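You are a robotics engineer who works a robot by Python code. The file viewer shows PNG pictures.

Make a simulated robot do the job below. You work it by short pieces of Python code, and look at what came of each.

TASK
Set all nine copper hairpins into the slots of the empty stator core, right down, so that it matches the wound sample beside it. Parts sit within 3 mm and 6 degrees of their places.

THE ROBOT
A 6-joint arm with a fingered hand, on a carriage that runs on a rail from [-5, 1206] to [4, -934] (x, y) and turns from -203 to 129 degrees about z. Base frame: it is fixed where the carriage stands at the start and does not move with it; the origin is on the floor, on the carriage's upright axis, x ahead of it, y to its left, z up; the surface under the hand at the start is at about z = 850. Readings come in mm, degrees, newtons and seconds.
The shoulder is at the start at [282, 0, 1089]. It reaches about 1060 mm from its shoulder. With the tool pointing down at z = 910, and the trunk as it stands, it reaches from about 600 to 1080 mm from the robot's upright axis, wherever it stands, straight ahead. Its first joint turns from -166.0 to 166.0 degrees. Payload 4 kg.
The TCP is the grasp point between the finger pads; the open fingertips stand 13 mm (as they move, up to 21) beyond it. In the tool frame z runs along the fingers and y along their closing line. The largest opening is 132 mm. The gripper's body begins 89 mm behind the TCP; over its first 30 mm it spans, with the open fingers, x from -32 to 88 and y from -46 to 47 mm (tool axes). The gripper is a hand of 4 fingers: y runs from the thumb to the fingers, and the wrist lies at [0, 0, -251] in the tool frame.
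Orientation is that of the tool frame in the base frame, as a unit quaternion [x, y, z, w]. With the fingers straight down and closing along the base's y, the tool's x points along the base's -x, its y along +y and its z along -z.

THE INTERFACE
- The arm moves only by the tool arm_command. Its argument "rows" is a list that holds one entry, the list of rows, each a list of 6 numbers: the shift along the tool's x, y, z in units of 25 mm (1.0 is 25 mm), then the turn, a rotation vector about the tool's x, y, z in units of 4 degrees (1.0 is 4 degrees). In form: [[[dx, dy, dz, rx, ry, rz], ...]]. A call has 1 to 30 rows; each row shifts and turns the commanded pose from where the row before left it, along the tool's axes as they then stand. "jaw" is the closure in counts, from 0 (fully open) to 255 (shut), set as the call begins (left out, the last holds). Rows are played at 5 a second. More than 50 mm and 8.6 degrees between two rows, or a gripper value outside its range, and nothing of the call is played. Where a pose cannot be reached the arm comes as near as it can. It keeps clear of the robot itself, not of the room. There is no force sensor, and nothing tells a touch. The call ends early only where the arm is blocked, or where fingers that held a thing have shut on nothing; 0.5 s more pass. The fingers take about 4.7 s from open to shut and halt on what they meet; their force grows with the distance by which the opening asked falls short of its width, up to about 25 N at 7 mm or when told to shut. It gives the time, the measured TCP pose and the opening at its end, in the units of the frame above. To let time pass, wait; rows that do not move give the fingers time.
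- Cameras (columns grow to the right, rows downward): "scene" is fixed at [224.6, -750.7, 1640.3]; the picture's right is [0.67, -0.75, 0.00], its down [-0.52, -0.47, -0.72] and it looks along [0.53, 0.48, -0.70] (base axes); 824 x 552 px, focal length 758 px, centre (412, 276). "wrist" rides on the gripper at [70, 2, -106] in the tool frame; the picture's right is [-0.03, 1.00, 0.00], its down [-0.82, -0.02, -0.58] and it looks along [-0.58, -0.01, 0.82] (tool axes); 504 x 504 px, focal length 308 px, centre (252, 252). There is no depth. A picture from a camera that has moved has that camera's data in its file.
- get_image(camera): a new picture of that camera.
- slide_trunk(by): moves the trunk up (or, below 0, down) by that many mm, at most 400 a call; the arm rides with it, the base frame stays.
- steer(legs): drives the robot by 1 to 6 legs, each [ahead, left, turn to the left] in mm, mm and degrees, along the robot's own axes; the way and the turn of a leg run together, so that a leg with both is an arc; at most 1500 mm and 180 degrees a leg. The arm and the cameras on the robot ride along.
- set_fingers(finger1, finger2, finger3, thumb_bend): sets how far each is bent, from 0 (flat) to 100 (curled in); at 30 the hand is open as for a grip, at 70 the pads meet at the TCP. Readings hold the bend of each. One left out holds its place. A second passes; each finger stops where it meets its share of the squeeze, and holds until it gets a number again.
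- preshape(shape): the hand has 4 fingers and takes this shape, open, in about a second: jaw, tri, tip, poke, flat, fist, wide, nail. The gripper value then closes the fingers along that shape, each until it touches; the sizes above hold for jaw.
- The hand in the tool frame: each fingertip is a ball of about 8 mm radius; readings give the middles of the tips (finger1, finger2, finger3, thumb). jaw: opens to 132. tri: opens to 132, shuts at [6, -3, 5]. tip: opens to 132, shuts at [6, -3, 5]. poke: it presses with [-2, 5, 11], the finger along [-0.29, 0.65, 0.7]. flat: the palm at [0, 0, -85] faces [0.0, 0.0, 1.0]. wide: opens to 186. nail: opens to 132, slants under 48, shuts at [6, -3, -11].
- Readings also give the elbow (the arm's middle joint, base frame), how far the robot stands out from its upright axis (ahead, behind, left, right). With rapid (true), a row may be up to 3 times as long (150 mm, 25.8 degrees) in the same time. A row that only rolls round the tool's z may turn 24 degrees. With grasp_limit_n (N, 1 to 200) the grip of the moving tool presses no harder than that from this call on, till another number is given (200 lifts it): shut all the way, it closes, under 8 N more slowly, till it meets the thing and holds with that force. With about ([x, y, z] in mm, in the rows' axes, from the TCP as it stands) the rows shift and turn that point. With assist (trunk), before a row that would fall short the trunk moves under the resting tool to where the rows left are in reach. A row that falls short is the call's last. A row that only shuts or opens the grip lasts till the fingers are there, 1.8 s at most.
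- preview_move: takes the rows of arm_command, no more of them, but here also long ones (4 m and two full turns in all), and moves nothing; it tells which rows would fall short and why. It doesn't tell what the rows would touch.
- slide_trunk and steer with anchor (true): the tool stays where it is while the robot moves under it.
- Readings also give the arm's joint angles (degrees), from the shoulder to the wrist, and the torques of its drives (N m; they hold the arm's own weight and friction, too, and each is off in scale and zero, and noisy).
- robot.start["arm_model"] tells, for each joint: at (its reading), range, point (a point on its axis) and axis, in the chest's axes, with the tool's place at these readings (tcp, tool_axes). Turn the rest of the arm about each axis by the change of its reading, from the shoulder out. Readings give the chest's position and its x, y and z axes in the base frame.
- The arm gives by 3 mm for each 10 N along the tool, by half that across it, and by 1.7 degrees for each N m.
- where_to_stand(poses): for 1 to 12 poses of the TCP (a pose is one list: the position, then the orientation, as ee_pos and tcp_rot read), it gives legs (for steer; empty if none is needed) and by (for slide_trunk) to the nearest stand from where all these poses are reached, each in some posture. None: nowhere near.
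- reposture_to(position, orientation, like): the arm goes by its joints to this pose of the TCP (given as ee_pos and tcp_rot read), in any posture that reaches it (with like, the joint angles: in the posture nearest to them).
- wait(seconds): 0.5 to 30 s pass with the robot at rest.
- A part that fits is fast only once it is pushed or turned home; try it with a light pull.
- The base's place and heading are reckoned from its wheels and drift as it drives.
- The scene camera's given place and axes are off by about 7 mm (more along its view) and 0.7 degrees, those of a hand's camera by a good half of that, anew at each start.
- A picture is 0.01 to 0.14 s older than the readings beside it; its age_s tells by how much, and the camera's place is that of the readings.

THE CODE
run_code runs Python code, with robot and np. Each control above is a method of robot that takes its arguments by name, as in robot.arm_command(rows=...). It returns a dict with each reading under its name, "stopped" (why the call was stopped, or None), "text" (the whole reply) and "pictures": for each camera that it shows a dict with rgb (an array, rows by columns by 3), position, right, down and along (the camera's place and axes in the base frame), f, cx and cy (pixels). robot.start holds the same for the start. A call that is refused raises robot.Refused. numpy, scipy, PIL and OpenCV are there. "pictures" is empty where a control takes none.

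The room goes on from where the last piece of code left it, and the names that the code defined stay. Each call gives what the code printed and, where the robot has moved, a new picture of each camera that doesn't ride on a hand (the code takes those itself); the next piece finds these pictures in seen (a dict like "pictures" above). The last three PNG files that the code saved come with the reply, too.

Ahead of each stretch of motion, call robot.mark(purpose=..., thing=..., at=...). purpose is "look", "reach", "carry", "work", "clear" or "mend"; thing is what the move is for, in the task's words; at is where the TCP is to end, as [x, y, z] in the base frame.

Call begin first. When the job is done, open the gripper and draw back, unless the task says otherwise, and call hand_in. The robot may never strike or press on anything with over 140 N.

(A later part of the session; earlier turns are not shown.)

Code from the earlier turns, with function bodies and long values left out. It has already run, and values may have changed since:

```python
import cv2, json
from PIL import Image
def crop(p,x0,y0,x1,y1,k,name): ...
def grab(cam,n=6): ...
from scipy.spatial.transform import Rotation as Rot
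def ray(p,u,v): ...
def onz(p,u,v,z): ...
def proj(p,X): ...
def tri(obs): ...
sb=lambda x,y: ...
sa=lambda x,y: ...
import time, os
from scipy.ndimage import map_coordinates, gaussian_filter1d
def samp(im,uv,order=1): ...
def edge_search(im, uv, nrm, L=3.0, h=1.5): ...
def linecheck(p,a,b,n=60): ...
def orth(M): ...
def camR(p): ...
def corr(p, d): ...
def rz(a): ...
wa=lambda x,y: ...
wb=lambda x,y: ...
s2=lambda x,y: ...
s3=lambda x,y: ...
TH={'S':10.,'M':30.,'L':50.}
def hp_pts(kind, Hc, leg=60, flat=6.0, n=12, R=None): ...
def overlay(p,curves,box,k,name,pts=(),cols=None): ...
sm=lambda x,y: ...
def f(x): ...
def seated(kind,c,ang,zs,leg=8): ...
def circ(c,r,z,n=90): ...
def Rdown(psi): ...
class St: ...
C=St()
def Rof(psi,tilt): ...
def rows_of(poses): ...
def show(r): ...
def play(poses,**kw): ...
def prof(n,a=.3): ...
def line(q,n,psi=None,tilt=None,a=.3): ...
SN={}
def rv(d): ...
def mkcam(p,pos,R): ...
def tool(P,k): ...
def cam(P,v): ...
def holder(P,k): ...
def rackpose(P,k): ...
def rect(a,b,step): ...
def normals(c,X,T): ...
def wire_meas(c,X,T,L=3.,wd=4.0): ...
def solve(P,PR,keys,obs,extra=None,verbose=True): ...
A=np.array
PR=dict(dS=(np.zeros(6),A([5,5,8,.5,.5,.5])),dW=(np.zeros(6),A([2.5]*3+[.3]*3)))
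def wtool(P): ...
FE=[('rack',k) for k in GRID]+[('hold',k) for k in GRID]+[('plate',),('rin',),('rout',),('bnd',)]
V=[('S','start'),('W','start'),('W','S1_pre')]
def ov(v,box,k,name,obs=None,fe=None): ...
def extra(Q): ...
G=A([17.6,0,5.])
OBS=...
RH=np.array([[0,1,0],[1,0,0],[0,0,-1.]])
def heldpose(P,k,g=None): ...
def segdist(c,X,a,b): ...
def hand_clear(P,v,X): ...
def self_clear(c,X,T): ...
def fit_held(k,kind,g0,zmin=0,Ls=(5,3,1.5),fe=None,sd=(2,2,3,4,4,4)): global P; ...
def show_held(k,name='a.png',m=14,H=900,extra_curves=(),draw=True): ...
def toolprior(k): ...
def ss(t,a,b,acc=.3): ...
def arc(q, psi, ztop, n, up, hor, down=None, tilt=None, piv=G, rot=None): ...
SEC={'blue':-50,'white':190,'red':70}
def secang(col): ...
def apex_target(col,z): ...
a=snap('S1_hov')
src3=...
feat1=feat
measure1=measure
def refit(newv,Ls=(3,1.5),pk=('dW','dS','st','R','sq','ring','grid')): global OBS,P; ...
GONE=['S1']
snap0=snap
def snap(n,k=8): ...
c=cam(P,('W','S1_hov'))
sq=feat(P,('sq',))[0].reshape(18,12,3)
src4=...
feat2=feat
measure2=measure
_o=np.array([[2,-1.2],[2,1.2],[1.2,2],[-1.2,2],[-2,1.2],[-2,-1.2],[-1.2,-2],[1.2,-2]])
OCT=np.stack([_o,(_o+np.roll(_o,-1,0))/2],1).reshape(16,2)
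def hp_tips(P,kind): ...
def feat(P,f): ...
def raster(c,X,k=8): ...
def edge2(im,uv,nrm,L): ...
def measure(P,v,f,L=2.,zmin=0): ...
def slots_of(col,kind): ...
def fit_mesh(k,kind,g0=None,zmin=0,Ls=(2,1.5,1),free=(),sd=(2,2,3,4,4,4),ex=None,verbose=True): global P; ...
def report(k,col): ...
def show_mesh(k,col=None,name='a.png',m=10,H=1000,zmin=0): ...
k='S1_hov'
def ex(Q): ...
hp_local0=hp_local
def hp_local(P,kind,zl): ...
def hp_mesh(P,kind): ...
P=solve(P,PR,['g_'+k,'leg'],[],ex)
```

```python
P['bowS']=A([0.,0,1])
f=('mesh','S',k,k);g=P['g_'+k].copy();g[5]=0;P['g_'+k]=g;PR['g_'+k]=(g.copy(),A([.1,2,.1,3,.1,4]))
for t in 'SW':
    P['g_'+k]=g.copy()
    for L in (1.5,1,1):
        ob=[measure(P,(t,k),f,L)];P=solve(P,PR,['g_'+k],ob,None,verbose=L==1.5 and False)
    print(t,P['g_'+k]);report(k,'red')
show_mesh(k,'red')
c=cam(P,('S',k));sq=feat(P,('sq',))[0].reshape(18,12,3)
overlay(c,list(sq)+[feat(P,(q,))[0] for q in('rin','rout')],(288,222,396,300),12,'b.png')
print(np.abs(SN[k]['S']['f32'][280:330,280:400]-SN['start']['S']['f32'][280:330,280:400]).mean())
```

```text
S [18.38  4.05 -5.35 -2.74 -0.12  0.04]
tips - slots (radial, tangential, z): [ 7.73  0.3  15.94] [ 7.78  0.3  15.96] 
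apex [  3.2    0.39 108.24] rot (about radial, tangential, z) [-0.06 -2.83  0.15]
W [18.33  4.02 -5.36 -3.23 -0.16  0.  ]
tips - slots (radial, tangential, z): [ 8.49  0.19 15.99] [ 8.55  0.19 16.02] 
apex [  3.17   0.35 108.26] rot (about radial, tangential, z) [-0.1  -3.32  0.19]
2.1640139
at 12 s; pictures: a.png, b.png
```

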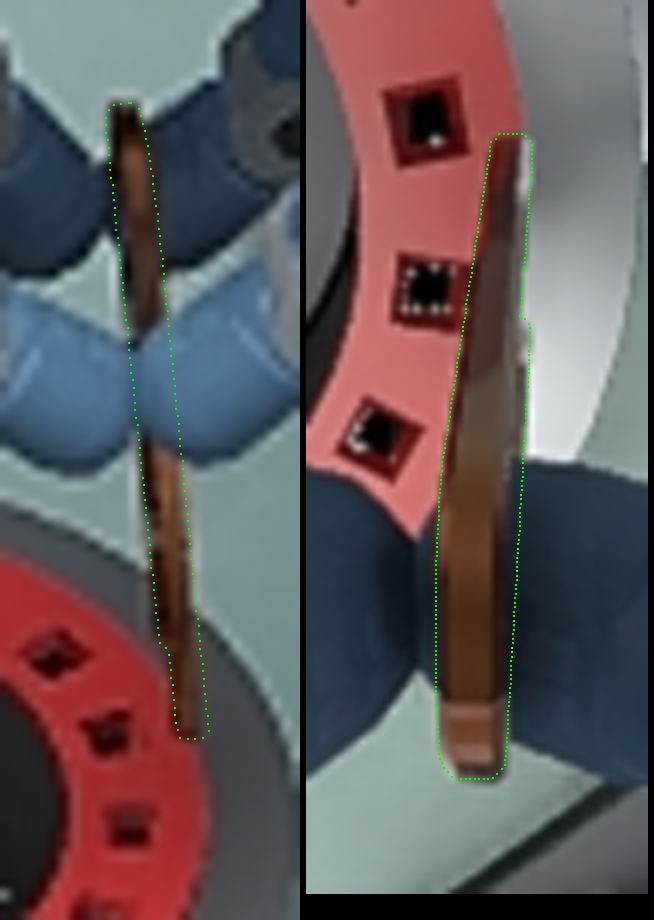

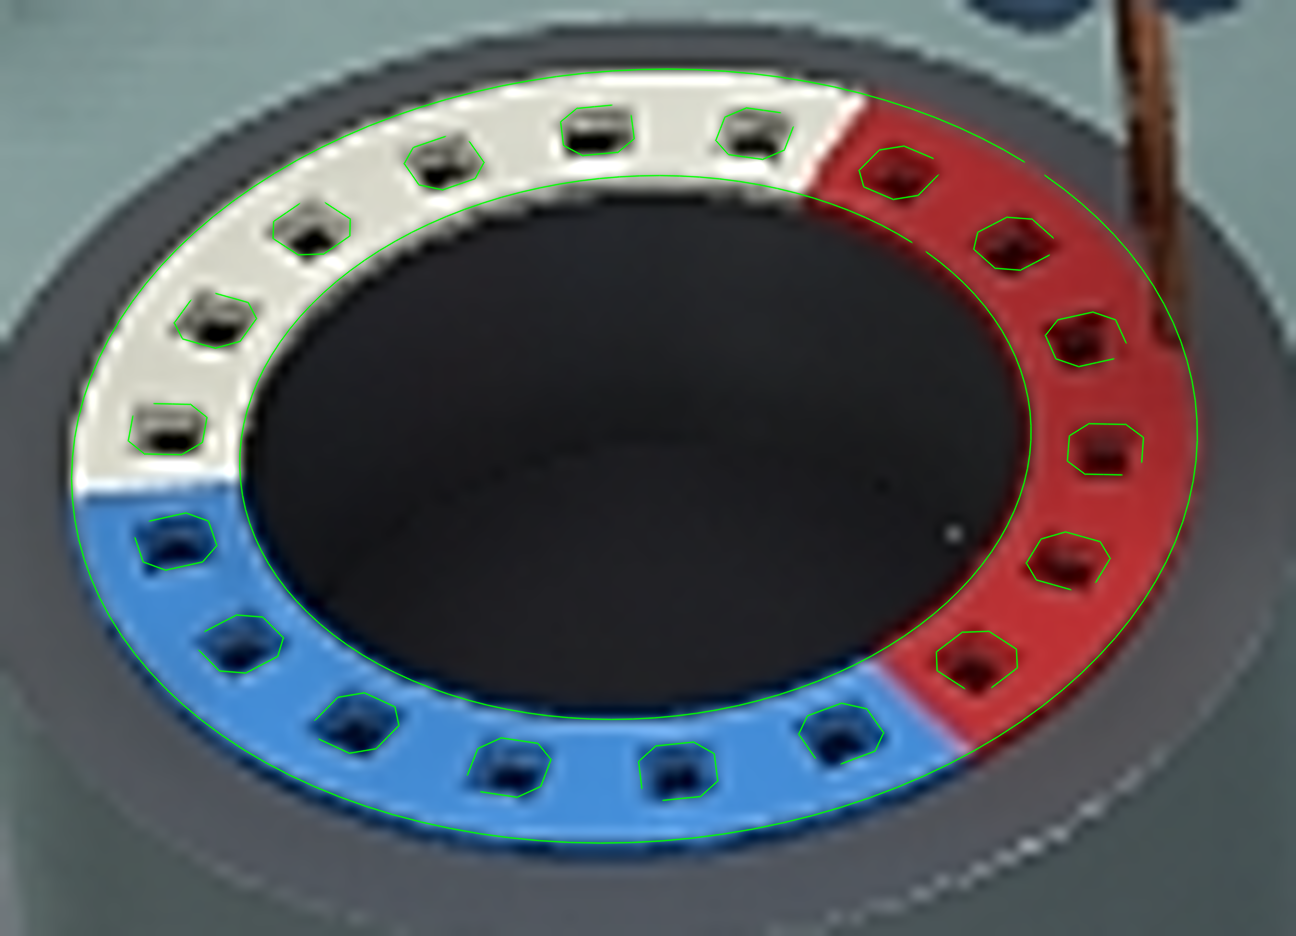

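```python
def pose_for(k,col,h,keep=0.5,frac=1.0,off=(0,0)):
    # tool pose that sets the held hairpin upright with its tips h above the slots
    kind=SN[k]['kind'];d=P['g_'+k];Rg=rv(d[3:])@RH;tm=d[:3]+Rg@hp_tips(P,kind).mean(0)
    Rt=rz(secang(col))@(rv(d[3:]*[frac,frac,1])@RH).T;p=slots_of(col,kind).mean(0)+rz(secang(col))@[off[0],off[1],h]-Rt@tm-keep*P['t_'+k][:3]
    psi=np.degrees(np.arctan2(Rt[1,0],Rt[0,0]));psi+=360*np.round((C.psi-psi)/360)
    return p,psi,np.degrees(Rot.from_matrix(Rdown(psi).T@Rt).as_rotvec())
p,psi,tl=pose_for(k,'red',3);print(p,psi,tl)
r=play(line(p,7,psi,tl,a=.45))
k2='S1_al';a=snap(k2);fit_mesh(k2,'S',P['g_'+k],Ls=(2,1.5,1),sd=(.5,1,.5,3,2,3));report(k2,'red');show_mesh(k2,'red')
```

```text
[ 734.96 -234.85 1030.06] 50.40853124115354 [ 3.23  0.16 -0.  ]
t 13.9 stopped None pos [737.4, -235.6, 1030.2] err [ 2.44 -0.75  0.14] rerr [-0.07  0.12 -0.1 ] w 0.1
  tips [[17.9, 6.7, 4.9], [-18.2, 5.9, 5.4], [-18.0, -6.9, 3.7], [17.3, -6.3, 5.1]] 
  q [27.8, 22.0, 0.0, 103.5, 0.9, 57.6, 11.3] tq [-0.78, -19.6, 0.83, -9.29, -0.25, 0.24, -0.11] chest [282.9, 0.1, 1089.6]
t_S1_al [ 0.76 -0.51  0.33 -0.08  0.05  0.07] +- [0.1  0.08 0.1  0.04 0.05 0.03]
g_S1_al [18.28  4.14 -5.13 -3.43 -0.14 -1.43] +- [0.26 0.07 0.35 0.08 0.33 0.36]
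(('S', 'S1_al'), 'mesh') 36 med 0.31 mad 0.37
(('W', 'S1_al'), 'mesh') 64 med -0.07 mad 0.29
(('W', 'S1_al'), 'hold') 14 med 0.18 mad 0.18
(('W', 'S1_al'), 'plate') 10 med -0.23 mad 0.23
(('W', 'S1_al'), 'rin') 37 med 0.23 mad 0.24
(('W', 'S1_al'), 'rout') 25 med 0.13 mad 0.13
(('W', 'S1_al'), 'bnd') 18 med 0.11 mad 0.18
(('W', 'S1_al'), 'sq') 99 med -0.03 mad 0.09
tips - slots (radial, tangential, z): [ 1.23 -0.07  2.81] [ 1.71 -0.07  2.82] 
apex [ 1.13 -0.   95.18] rot (about radial, tangential, z) [-0.03 -0.21  1.5 ]
at 14 s; pictures: scene, a.png
```

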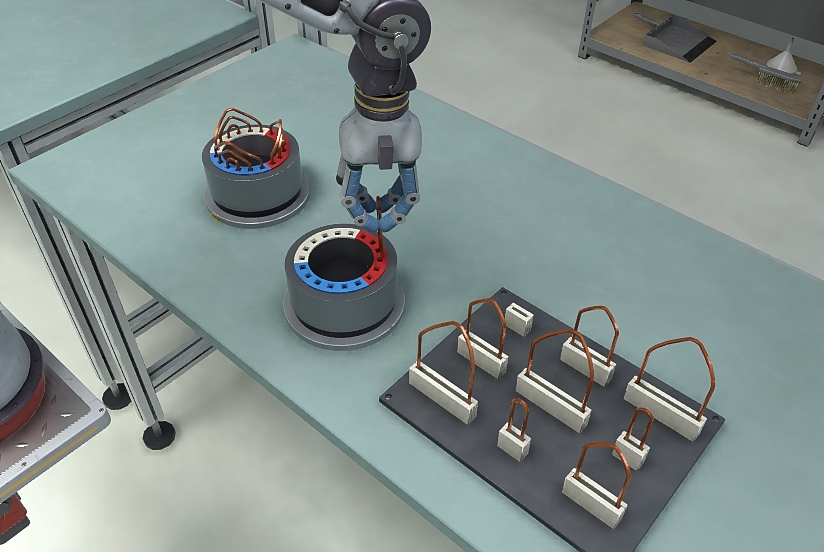

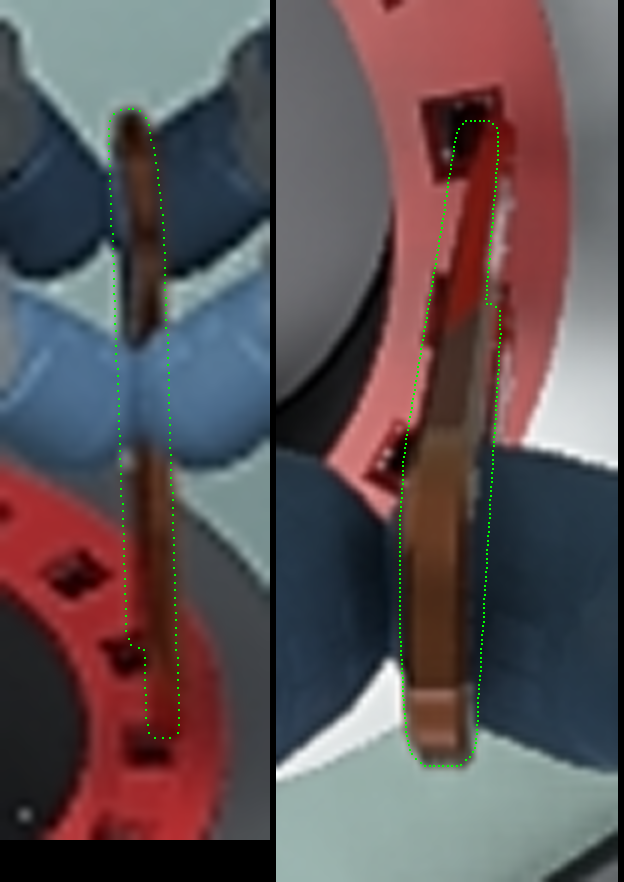

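```python
src5=r'''
from scipy.optimize import differential_evolution
from scipy.ndimage import gaussian_filter
def grads(c):
    if 'gx' not in c:
        im=c['f32'];y=im@[.3,.59,.11];ch=np.stack([y,.45*(im[...,0]-y),.45*(im[...,2]-y)],-1)
        c['gx']=gaussian_filter(ch,(.7,.7,0),order=(0,1,0));c['gy']=gaussian_filter(ch,(.7,.7,0),order=(1,0,0))
    return c['gx'],c['gy']
def search(k,kind,g0,rng,zmin=0,views='SW',seed=0):
    if 't_'+k not in P: toolprior(k)
    P['g_'+k]=np.array(g0,float);f=('mesh',kind,k,k);M=hp_mesh(P,kind).reshape(-1,3)@RH.T;p,R=tool(P,k);D=[]
    for t in views:
        o=measure(P,(t,k),f,3,zmin)
        if len(o[2]): D.append((cam(P,(t,k)),M[o[2]],o[4],*grads(SN[k][t])))
    def cost(G):
        G=G.T;Rg=R@rv(G[:,3:]);pg=p+G[:,:3]@R.T;s=0
        for c,m,n,gx,gy in D:
            uv=proj(c,np.einsum('kij,nj->kni',Rg,m)+pg[:,None]);e=np.linalg.norm(samp(gx,uv)*n[None,:,:1]+samp(gy,uv)*n[None,:,1:],axis=2);s=s+(e/(e+12)).sum(1)
        return -s+(((G-g0)/rng)**2).sum(1)*.7
    g0=np.array(g0,float);rng=np.array(rng,float)
    r=differential_evolution(cost,list(zip(g0-rng,g0+rng)),vectorized=True,updating='deferred',popsize=40,maxiter=70,tol=1e-4,polish=False,seed=seed,strategy='rand1bin',recombination=.9,mutation=(.4,.8))
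    print('search',r.x,'score %.2f'%(-r.fun/sum(len(d[1]) for d in D)));return r.x
def fit_tool(k):
    global P
    toolprior(k)
    for L in (3,1.5,1.5):
        ob=[o for o in [measure(P,('W',k),q,L) for q in FE[9:]] if len(o[2])>2];P=solve(P,PR,['t_'+k],ob,None,verbose=False)
    return P['t_'+k]
def snap(n,k=8):
    time.sleep(3.4);robot.get_image(camera='wrist');a=snap0(n,k);a['gone']=list(GONE);return a
'''
open('lib5.py','w').write(src5);exec(src5)
k=k2;a=snap(k);print(fit_tool(k))
g=search(k,'S',P['g_S1_hov'],(.5,1,.5,3,2,3))
fit_mesh(k,'S',g,Ls=(1,1),sd=(.5,1,.5,3,2,3));report(k,'red');show_mesh(k,'red');crop(a['W'],245,105,295,175,14,'b.png')
```

```text
[ 0.75 -0.49  0.33 -0.08  0.05  0.07]
search [18.45  4.07 -5.32 -4.24 -0.03  1.39] score 0.53
t_S1_al [ 0.75 -0.49  0.33 -0.08  0.05  0.07] +- [0.1  0.08 0.1  0.04 0.05 0.03]
g_S1_al [18.33  3.91 -5.22 -4.26 -0.1   2.29] +- [0.28 0.11 0.38 0.09 0.22 0.34]
(('S', 'S1_al'), 'mesh') 48 med -0.13 mad 0.30
(('W', 'S1_al'), 'mesh') 73 med 0.11 mad 0.25
(('W', 'S1_al'), 'hold') 14 med 0.19 mad 0.19
(('W', 'S1_al'), 'plate') 10 med -0.27 mad 0.27
(('W', 'S1_al'), 'rin') 37 med 0.22 mad 0.22
(('W', 'S1_al'), 'rout') 24 med 0.13 mad 0.13
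(('W', 'S1_al'), 'bnd') 18 med 0.12 mad 0.19
(('W', 'S1_al'), 'sq') 95 med -0.04 mad 0.10
tips - slots (radial, tangential, z): [ 2.91 -0.11  2.91] [ 2.21 -0.1   2.93] 
apex [ 0.88  0.05 95.28] rot (about radial, tangential, z) [-0.09 -1.05 -2.22]
at 14 s; pictures: a.png, b.png
```

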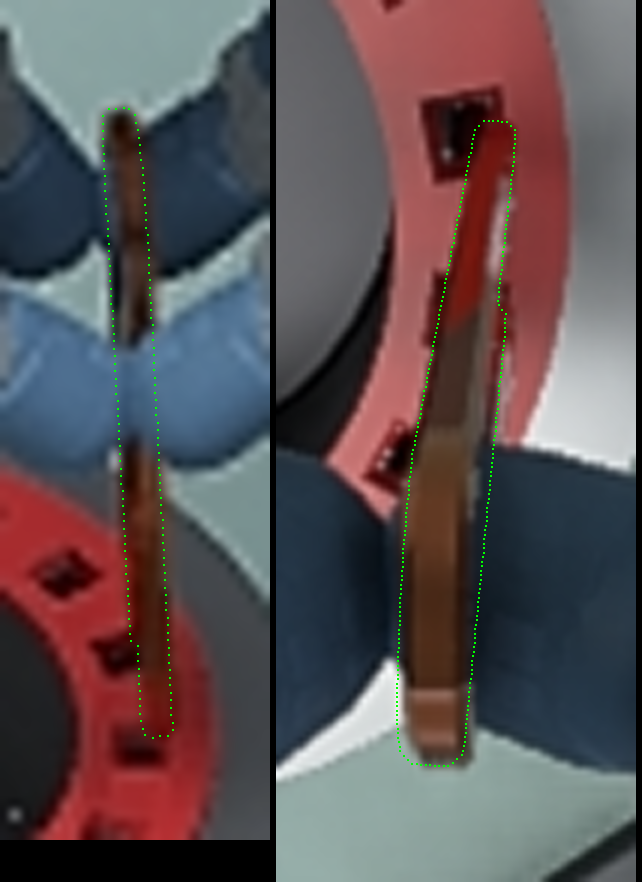

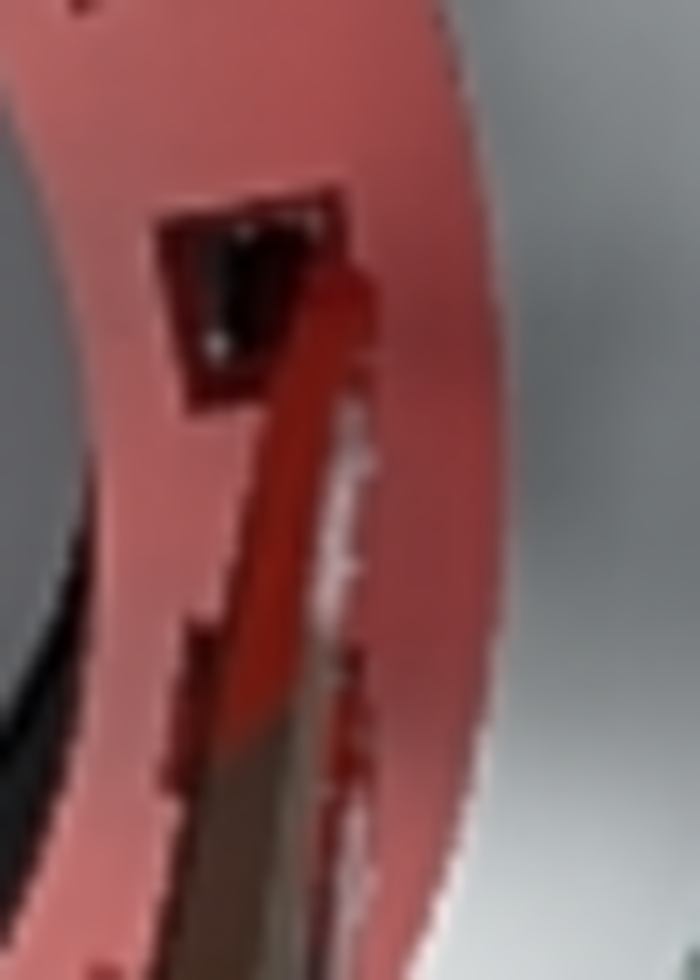

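```python
cam0=cam
P['sh']=A([-.5,0.]);PR['sh']=(A([-.45,0]),A([.15,.15]))
def cam(P,v):
    c=cam0(P,v)
    if v[0]=='S' and v[1]!='start': c['cx']=c['cx']+P['sh'][0];c['cy']=c['cy']+P['sh'][1]
    return c
Rs=rz(secang('red'));d=Rs@[-2.6,.1,0]
ps=[(C.p+d*s+[0,0,-z],C.psi,C.tilt) for s,z in [(.4,.2),(.85,.6),(1,1.2),(1,2.2),(1,3.6),(1,5.4),(1,7.6),(1,10),(1,12)]]
r=play(ps)
k='S1_in';a=snap(k);print(fit_tool(k))
g=search(k,'S',P['g_S1_hov']+[0,0,-2,0,0,0],(1,2,6,4,3,3),zmin=941)
fit_mesh(k,'S',g,Ls=(1,1),zmin=941);report(k,'red');show_mesh(k,'red',zmin=940);crop(a['W'],235,105,295,240,8,'b.png')
```

```text
t 16.4 stopped None pos [734.6, -233.0, 1018.7] err [1.57 0.11 0.64] rerr [-0.07  0.12 -0.1 ] w 0.1
  tips [[17.9, 6.7, 4.9], [-18.2, 5.9, 5.4], [-18.0, -6.9, 3.7], [17.3, -6.3, 5.1]] 
  q [27.7, 22.5, 0.0, 104.7, 0.9, 55.9, 11.4] tq [-0.91, -19.53, 1.07, -8.61, -0.25, 0.13, -0.07] chest [282.9, 0.1, 1089.6]
[ 0.78 -0.06  0.77 -0.15  0.03  0.07]
search [18.49  4.21 -5.07 -3.69 -2.64  0.22] score 0.57
t_S1_in [ 0.79 -0.07  0.78 -0.15  0.03  0.07] +- [0.09 0.07 0.1  0.04 0.05 0.03]
g_S1_in [18.    4.17 -4.34 -4.04 -1.79 -0.64] +- [0.47 0.07 0.67 0.18 1.17 0.38]
(('S', 'S1_in'), 'mesh') 24 med -0.10 mad 0.51
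(('W', 'S1_in'), 'mesh') 68 med 0.02 mad 0.15
(('W', 'S1_in'), 'hold') 14 med 0.22 mad 0.22
(('W', 'S1_in'), 'plate') 14 med 0.05 mad 0.08
(('W', 'S1_in'), 'rin') 36 med 0.19 mad 0.19
(('W', 'S1_in'), 'rout') 22 med 0.16 mad 0.16
(('W', 'S1_in'), 'bnd') 18 med 0.10 mad 0.16
(('W', 'S1_in'), 'sq') 93 med -0.01 mad 0.10
tips - slots (radial, tangential, z): [-0.42 -2.66 -9.77] [-0.19 -2.64 -9.21] 
apex [-1.75  0.17 82.83] rot (about radial, tangential, z) [-1.75 -0.88  0.76]
at 16 s; pictures: scene, a.png, b.png
```

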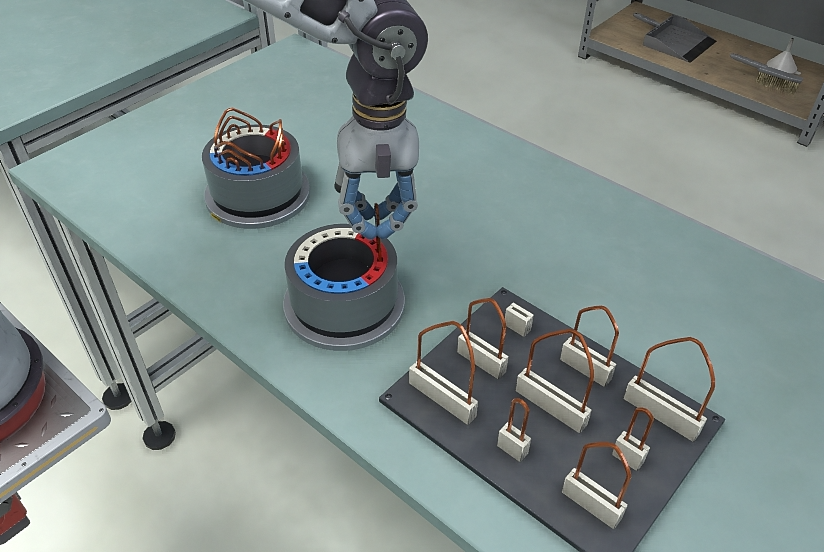

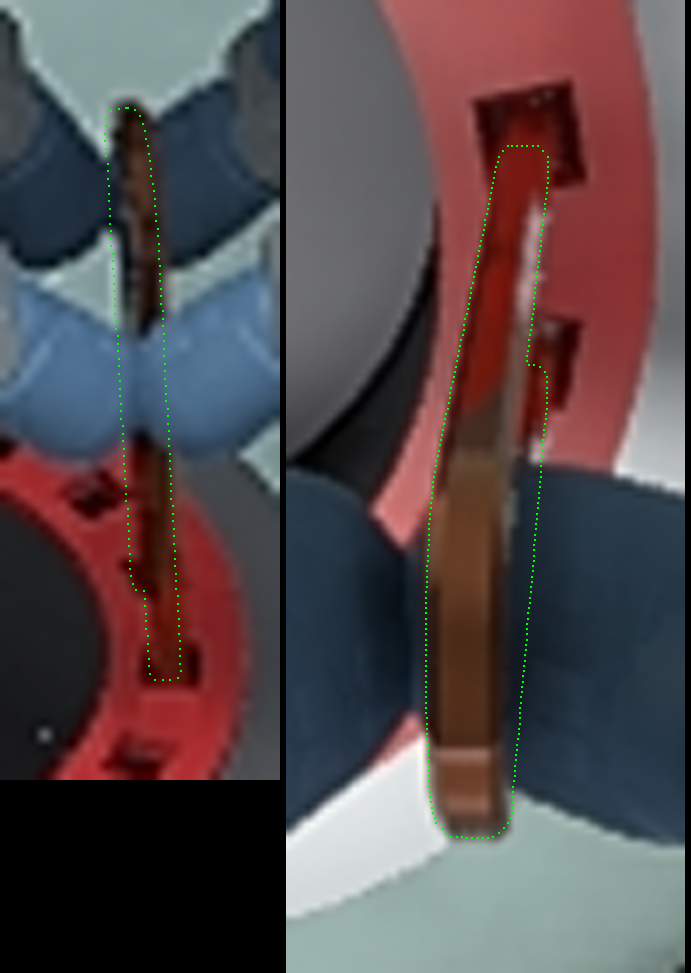

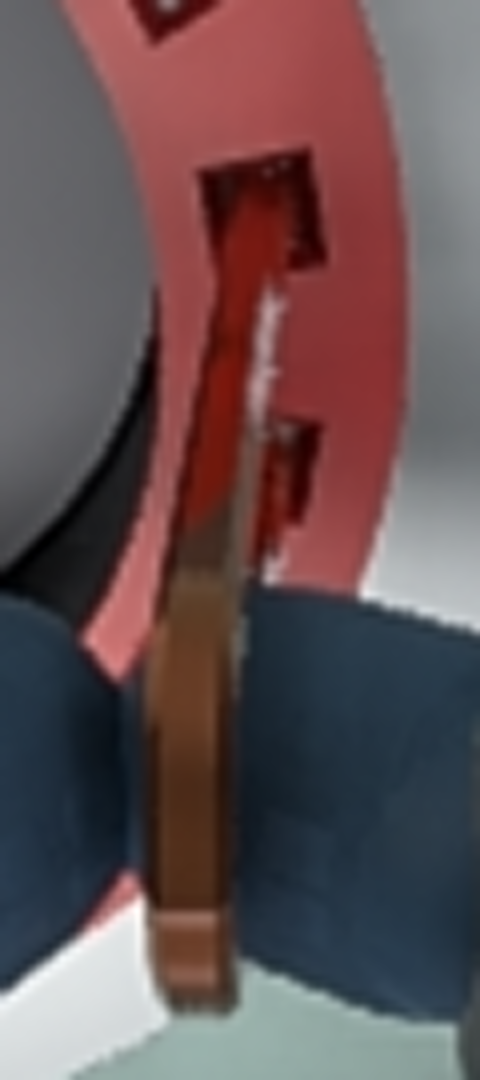

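```python
d=Rs@[1.5,-.2,0];n=10
r=play([(C.p+d*float(ss(i,0,4))+[0,0,-62*float(ss(i,0,n))],C.psi,C.tilt) for i in range(1,n+1)])
a=snap('S1_dn');i1=overlay(a['W'],[],(190,110,320,270),5,None);j1=overlay(a['S'],[],(330,195,430,295),7,None)
robot.mark(purpose='clear',thing='small copper hairpin',at=C.p.tolist())
r=play([(C.p,C.psi,C.tilt)],jaw=218)
a=snap('S1_rel');i2=overlay(a['W'],[],(190,110,320,270),5,None);j2=overlay(a['S'],[],(330,195,430,295),7,None)
Image.fromarray(np.hstack([i1,i2])).save('a.png');Image.fromarray(np.hstack([j1,j2])).save('b.png')
```

```text
t 18.6 stopped None pos [734.4, -235.0, 955.6] err [ 0.35 -0.77 -0.46] rerr [-0.07  0.12 -0.1 ] w 0.1
  tips [[17.9, 6.7, 4.9], [-18.2, 7.2, 5.3], [-18.0, -6.9, 3.7], [17.3, -6.3, 5.1]] 
  q [27.8, 27.4, 0.0, 107.9, 1.0, 47.9, 11.1] tq [-0.65, -21.07, 0.86, -8.05, -0.3, 0.08, -0.16] chest [282.9, 0.1, 1089.6]
t 19.8 stopped None pos [734.3, -235.0, 955.9] err [ 0.25 -0.77 -0.16] rerr [-0.07  0.12 -0.1 ] w 19.1
  tips [[17.2, 17.9, 4.6], [-18.3, 17.3, 4.6], [-17.9, -18.0, 5.8], [17.8, -17.8, 5.4]] 
  q [27.8, 27.3, 0.0, 107.9, 1.0, 47.8, 11.1] tq [-0.96, -20.76, 1.12, -8.34, -0.21, 0.16, -0.07] chest [282.8, 0.1, 1089.6]
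at 20 s; pictures: scene, a.png, b.png
```

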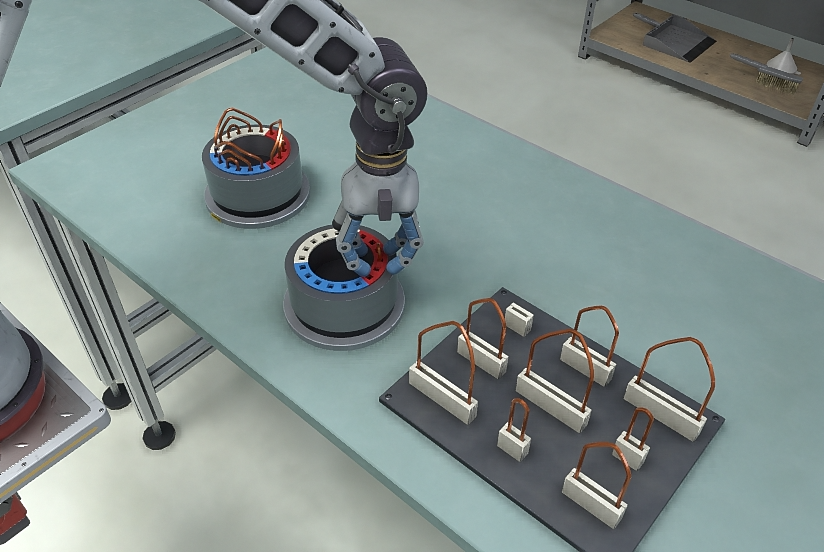

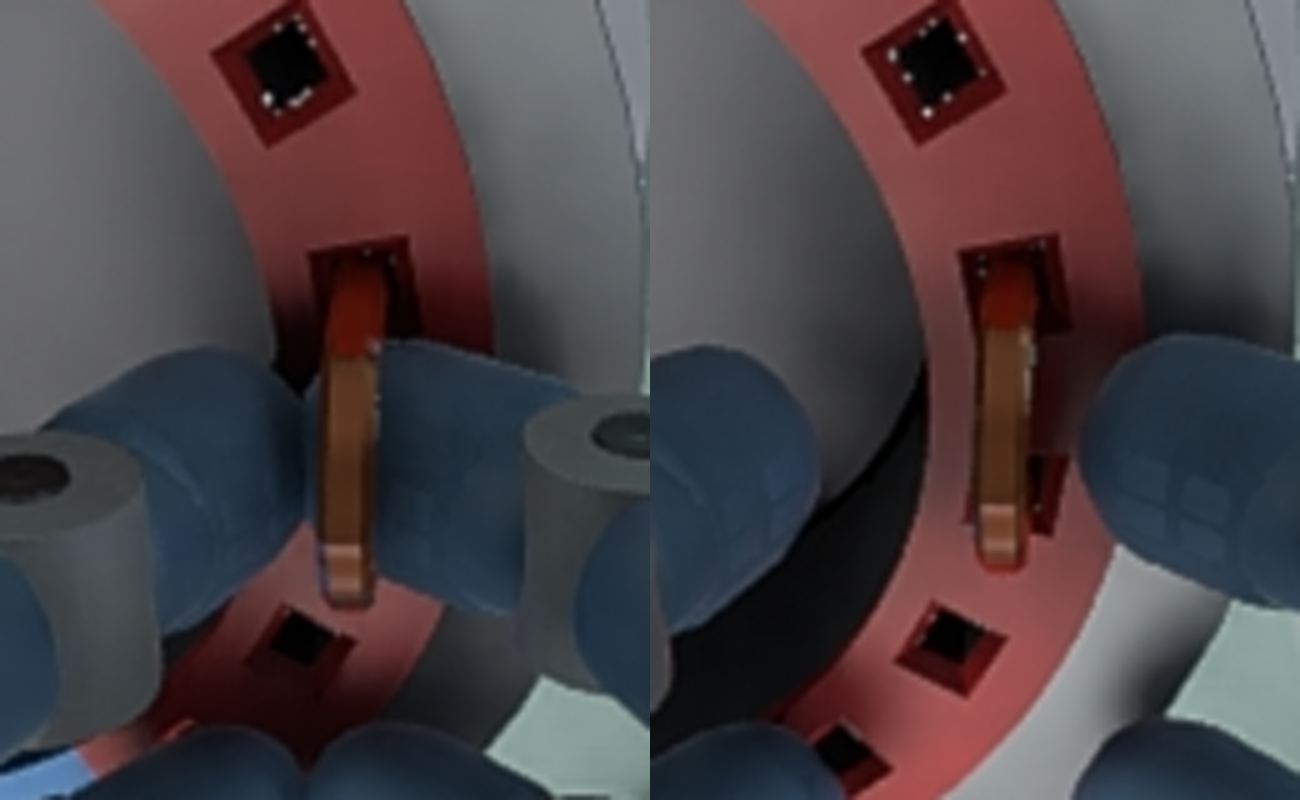

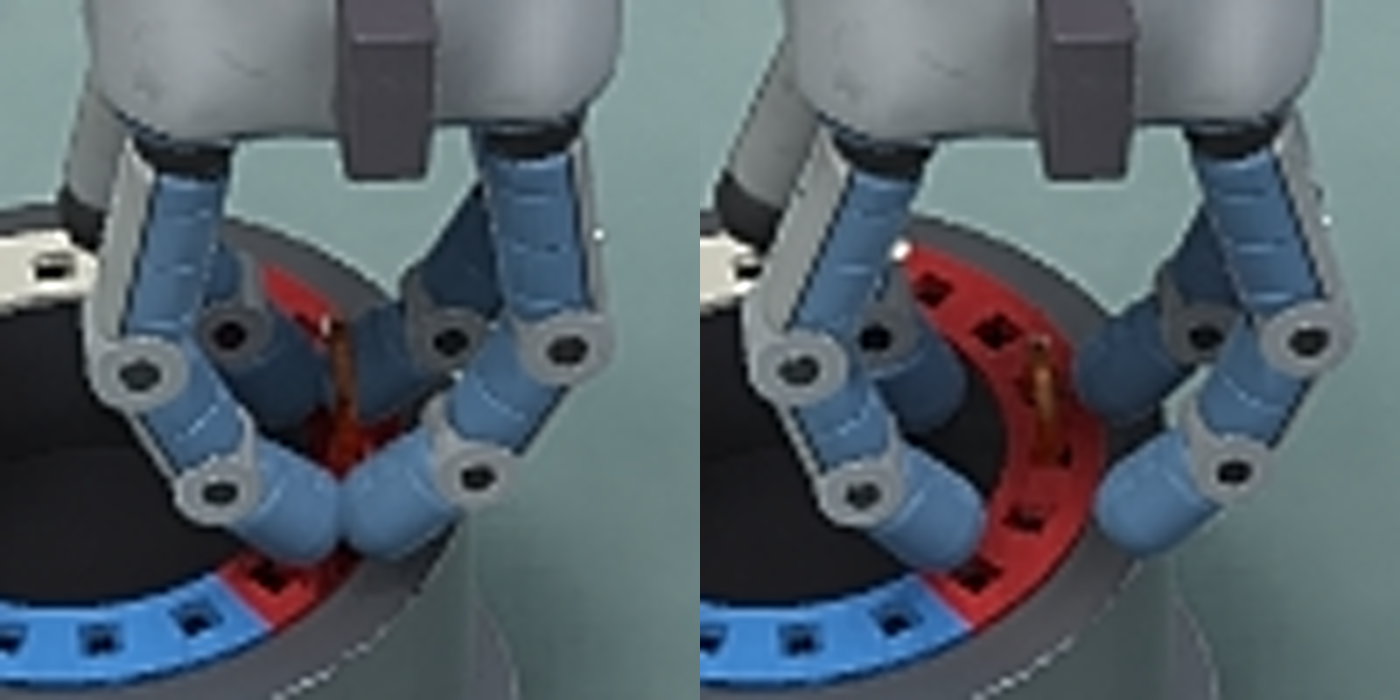

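```python
for kk in ('S1_dn','S1_rel'): print(fit_tool(kk))
refit([('W','S1_rel')],(2,1.5))
k='S1_rel';g=search(k,'S',[18,4,-1,-3.2,0,0],(1.5,1.5,3,.5,.5,2),zmin=941)
fit_mesh(k,'S',g,Ls=(1,1),zmin=941,sd=(.5,1,1,.3,.3,2));report(k,'red');show_mesh(k,'red',zmin=940)
# sample
feat4=feat
def feat(P,f):
    if f[0]=='seat':
        X,T=hp_local(P,f[1],np.arange(1,8,2.));R=rz(P['st'][3]+SEC[f[2]]);return (X+[52,0,P['z'+f[1]+f[2]][0]])@R.T+P['st'][:3],T@R.T
    return feat4(P,f)
def heights(st,v,kinds='SML',cols=('white','blue'),name='b.png'):
    Q=dict(P);Q['st']=A(st,float);pr={'st':(Q['st'].copy(),A([10,10,.01,2]))}
    for L in (3,1.5,1.5):
        ob=[measure(Q,v,f,L) for f in [('rin',),('rout',),('bnd',)]];Q=solve(Q,pr,['st'],ob,None,verbose=False)
    print('st',Q['st']);cur=[]
    for kd in kinds:
        for col in cols:
            key='z'+kd+col;Q[key]=A([{'S':17,'M':32,'L':47.}[kd]]);f=('seat',kd,col)
            for L in (2,2):
                uv,n,ok,w=wire_meas(cam(Q,v),*feat(Q,f),L);o=(v,f,np.where(ok)[0],uv[ok],n[ok],.6);Q=solve(Q,{key:(Q[key].copy(),10)},[key],[o],None,verbose=False)
            print(key,Q[key],ok.sum());cur.append(feat(Q,f)[0]);ob.append(o)
    c=cam(Q,v);u=proj(c,Q['st'][:3]);overlay(c,cur+[feat(Q,('rin',))[0],feat(Q,('rout',))[0]],(u[0]-55,u[1]-60,u[0]+55,u[1]+38),9,name);return Q
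QS=heights([788.5,90,P['st'][2],-109.6],('S','start'))
```

```text
[-0.37 -0.18  0.84 -0.06  0.06  0.02]
[-0.35 -0.28  1.19 -0.1   0.01  0.04]
dW [ 0.29 -1.99 -0.08  0.26 -0.11 -0.37]
dS [-7.4   1.16  6.92 -0.53  0.41 -0.28]
st [ 710.01 -190.21  939.78 -109.65]
R [51.99]
sq [4.13 4.09]
ring [-8.24 10.1 ]
grid [ 751.65 -509.69  891.55    0.32   79.89  107.87]
t_S1_rel [-0.13 -0.33  0.89 -0.1   0.01 -0.01]
search [17.7   4.43  1.03 -3.19 -0.01  0.28] score 0.45
t_S1_rel [-0.12 -0.32  0.92 -0.11  0.   -0.  ] +- [0.06 0.04 0.11 0.04 0.05 0.03]
g_S1_rel [17.49  4.51  1.49 -3.25 -0.02 -0.3 ] +- [0.23 0.08 0.38 0.29 0.3  0.62]
(('S', 'S1_rel'), 'mesh') 14 med 0.14 mad 0.14
(('W', 'S1_rel'), 'mesh') 23 med -0.06 mad 0.20
(('W', 'S1_rel'), 'hold') 16 med -0.05 mad 0.05
(('W', 'S1_rel'), 'plate') 22 med 0.03 mad 0.03
(('W', 'S1_rel'), 'rin') 14 med 0.23 mad 0.23
(('W', 'S1_rel'), 'rout') 27 med 0.08 mad 0.21
(('W', 'S1_rel'), 'bnd') 18 med 0.02 mad 0.13
(('W', 'S1_rel'), 'sq') 85 med -0.03 mad 0.10
tips - slots (radial, tangential, z): [ -0.82  -1.29 -77.22] [ -0.71  -1.29 -77.24] 
apex [-0.89 -1.38 15.49] rot (about radial, tangential, z) [ 0.06 -0.08  0.35]
st [ 788.37   89.96  939.78 -109.71]
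zSwhite [16.94] 9
zSblue [16.53] 1
zMwhite [31.57] 28
zMblue [31.06] 7
zLwhite [46.7] 40
zLblue [47.43] 10
at 20 s; pictures: a.png, b.png
```

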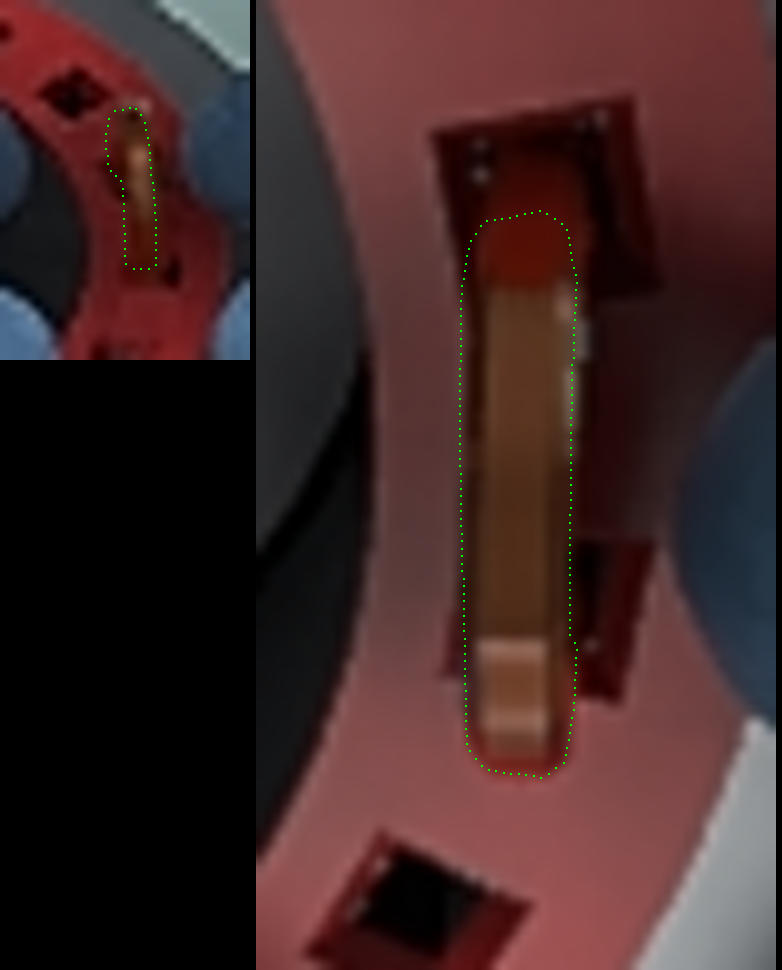

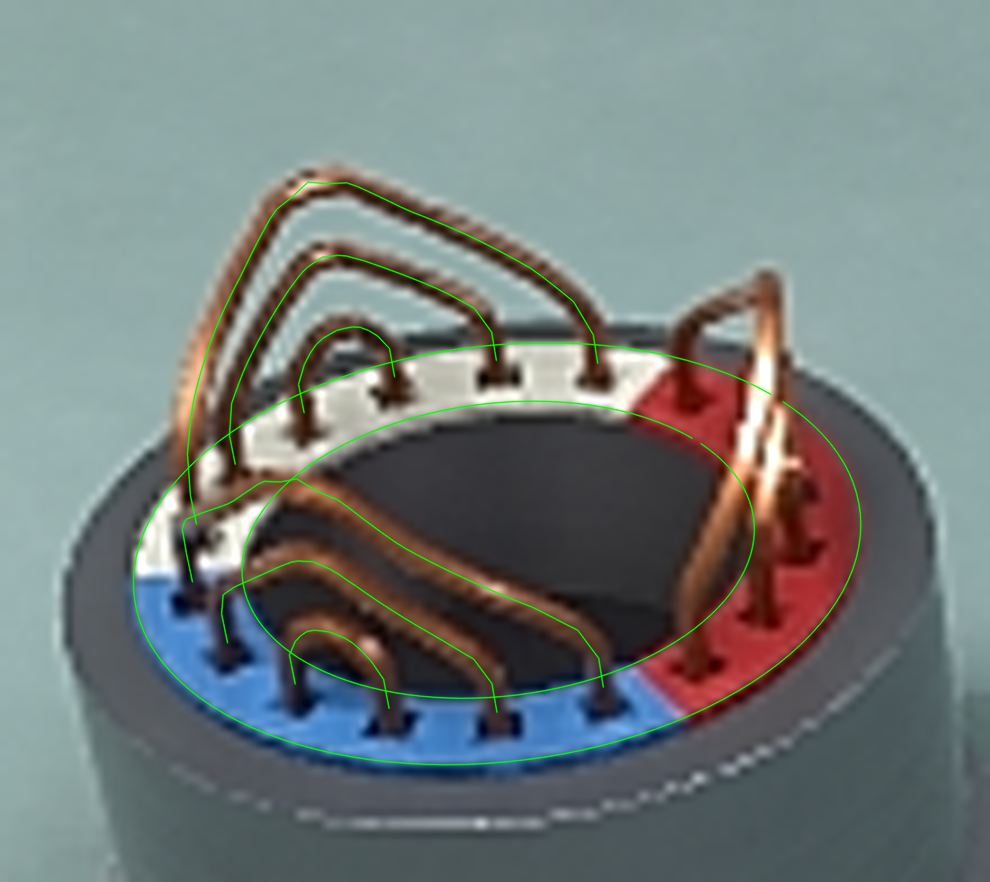

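```python
def goto_pick(name,n,ztop,up,hor,down,jaw=222,dz=0.):
    ap,Rh=rackpose(P,name)
    if name[0]=='S': ap=ap+Rh@[-.79,0,0]
    psi=90+P['grid'][3];tg=ap-Rdown(psi)@G+[0,0,dz]
    robot.mark(purpose='reach',thing={'S':'small','M':'medium','L':'large'}[name[0]]+' copper hairpin',at=tg.tolist())
    ps=arc(tg,psi,ztop,n,up,hor,down,tilt=[0,0,0]);t=robot.preview_move(rows=[rows_of(ps)])['text'];assert t.startswith('every row'),t
    return play(ps) if jaw is None else play(ps,jaw=jaw)
def check_pick(name):
    k=name+'_at';a=snap(k);fit_tool(k);refit([('W',k)],(2,1.5),pk=('dW','st','grid'))
    p,R=tool(P,k);ap,Rh=rackpose(P,name)
    if name[0]=='S': ap=ap+Rh@[-.79,0,0]
    e=R.T@(ap-p);print('apex in tool',e,'rot',np.degrees(Rot.from_matrix(R.T@Rh@RH.T).as_rotvec()));ov(('W',k),(130,20,370,320),3,'a.png');return e
goto_pick('S2',18,1025,(0,6),(2,14),(12,18),jaw=None)
e=check_pick('S2')
p,R=tool(P,'S1_at');print('first grasp was',R.T@(rackpose(P,'S1')[0]-p))
```

```text
t 23.9 stopped None pos [674.1, -529.3, 960.6] err [ 2.05 -1.56  0.69] rerr [ 0.08  0.24 -0.  ] w 18.0
  tips [[17.2, 17.9, 4.6], [-17.9, 17.0, 4.8], [-18.0, -16.6, 4.9], [18.0, -17.5, 5.3]] 
  q [53.4, 42.6, 0.0, 78.9, -0.2, 58.7, -53.7] tq [-1.12, -26.44, 0.79, -9.67, -0.31, 0.06, -0.04] chest [282.8, 0.1, 1089.6]
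dW [ 0.24 -2.   -0.19  0.26 -0.08 -0.43]
st [ 709.84 -190.23  939.72 -109.58]
grid [ 751.89 -509.93  891.47    0.4    79.94  107.96]
t_S2_at [ 1.33 -0.86  0.67  0.01  0.2   0.  ]
apex in tool [18.01 -1.29  5.57] rot [0.18 0.07 2.17]
first grasp was [18.61 -0.31  3.88]
at 24 s; pictures: scene, a.png
```

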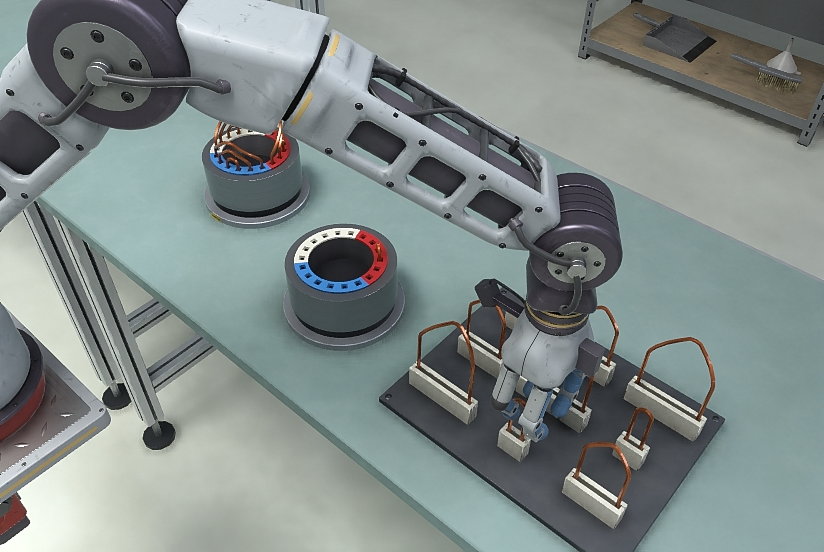

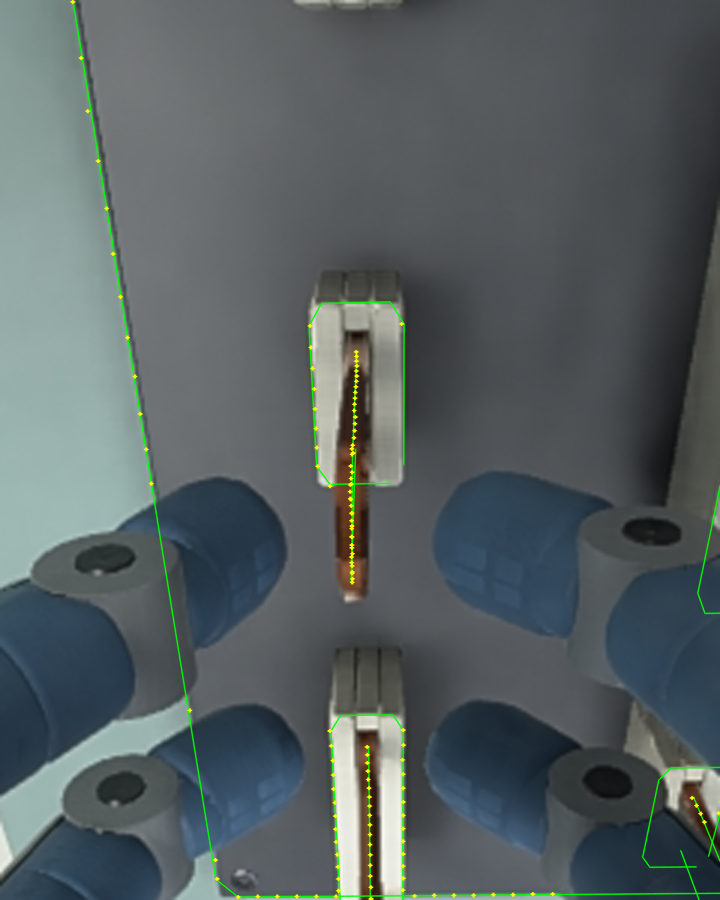

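```python
d=C.R@(e-[17.6,0,4.9])
r=play([(C.p+d*s,C.psi,C.tilt) for s in (.8,1,1)],jaw=251)
GONE.append('S2');k='S2_grip';a=snap(k);print(fit_tool(k))
g=search(k,'S',[17.6,.8,3,0,0,0],(1.5,1.5,8,2,2,4),zmin=893)
fit_mesh(k,'S',g,Ls=(1,1),zmin=893,sd=(.5,1,1,2,1,2));show_mesh(k,zmin=892);print(heldpose(P,k)[0],rackpose(P,'S2')[0]);crop(a['W'],190,140,310,300,6,'b.png')
```

```text
t 25.0 stopped None pos [672.2, -529.2, 960.2] err [ 1.44 -1.86  0.96] rerr [ 0.08  0.24 -0.  ] w 0.3
  tips [[18.2, 7.2, 5.5], [-18.8, 6.3, 5.2], [-17.7, -4.4, 5.5], [17.6, -7.9, 4.8]] 
  q [53.5, 42.5, 0.0, 79.1, -0.2, 58.5, -53.8] tq [-1.07, -27.01, 0.81, -9.36, -0.32, 0.02, -0.08] chest [282.8, 0.1, 1089.6]
[ 1.06 -1.37  0.93  0.04  0.22  0.01]
search [17.78  1.08  6.   -0.7   0.03 -1.01] score 0.65
t_S2_grip [ 1.05 -1.41  0.92  0.04  0.22  0.01] +- [0.09 0.23 0.11 0.05 0.04 0.03]
g_S2_grip [17.72  1.2   6.13 -0.59  0.19 -1.72] +- [0.35 0.12 0.6  0.17 0.47 0.46]
(('S', 'S2_grip'), 'mesh') 36 med 0.16 mad 0.24
(('W', 'S2_grip'), 'mesh') 44 med -0.07 mad 0.19
(('W', 'S2_grip'), 'hold') 51 med 0.01 mad 0.13
(('W', 'S2_grip'), 'plate') 31 med 0.02 mad 0.08
[ 672.88 -511.01  954.04] [ 672.76 -510.62  955.02]
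at 25 s; pictures: scene, a.png, b.png
```

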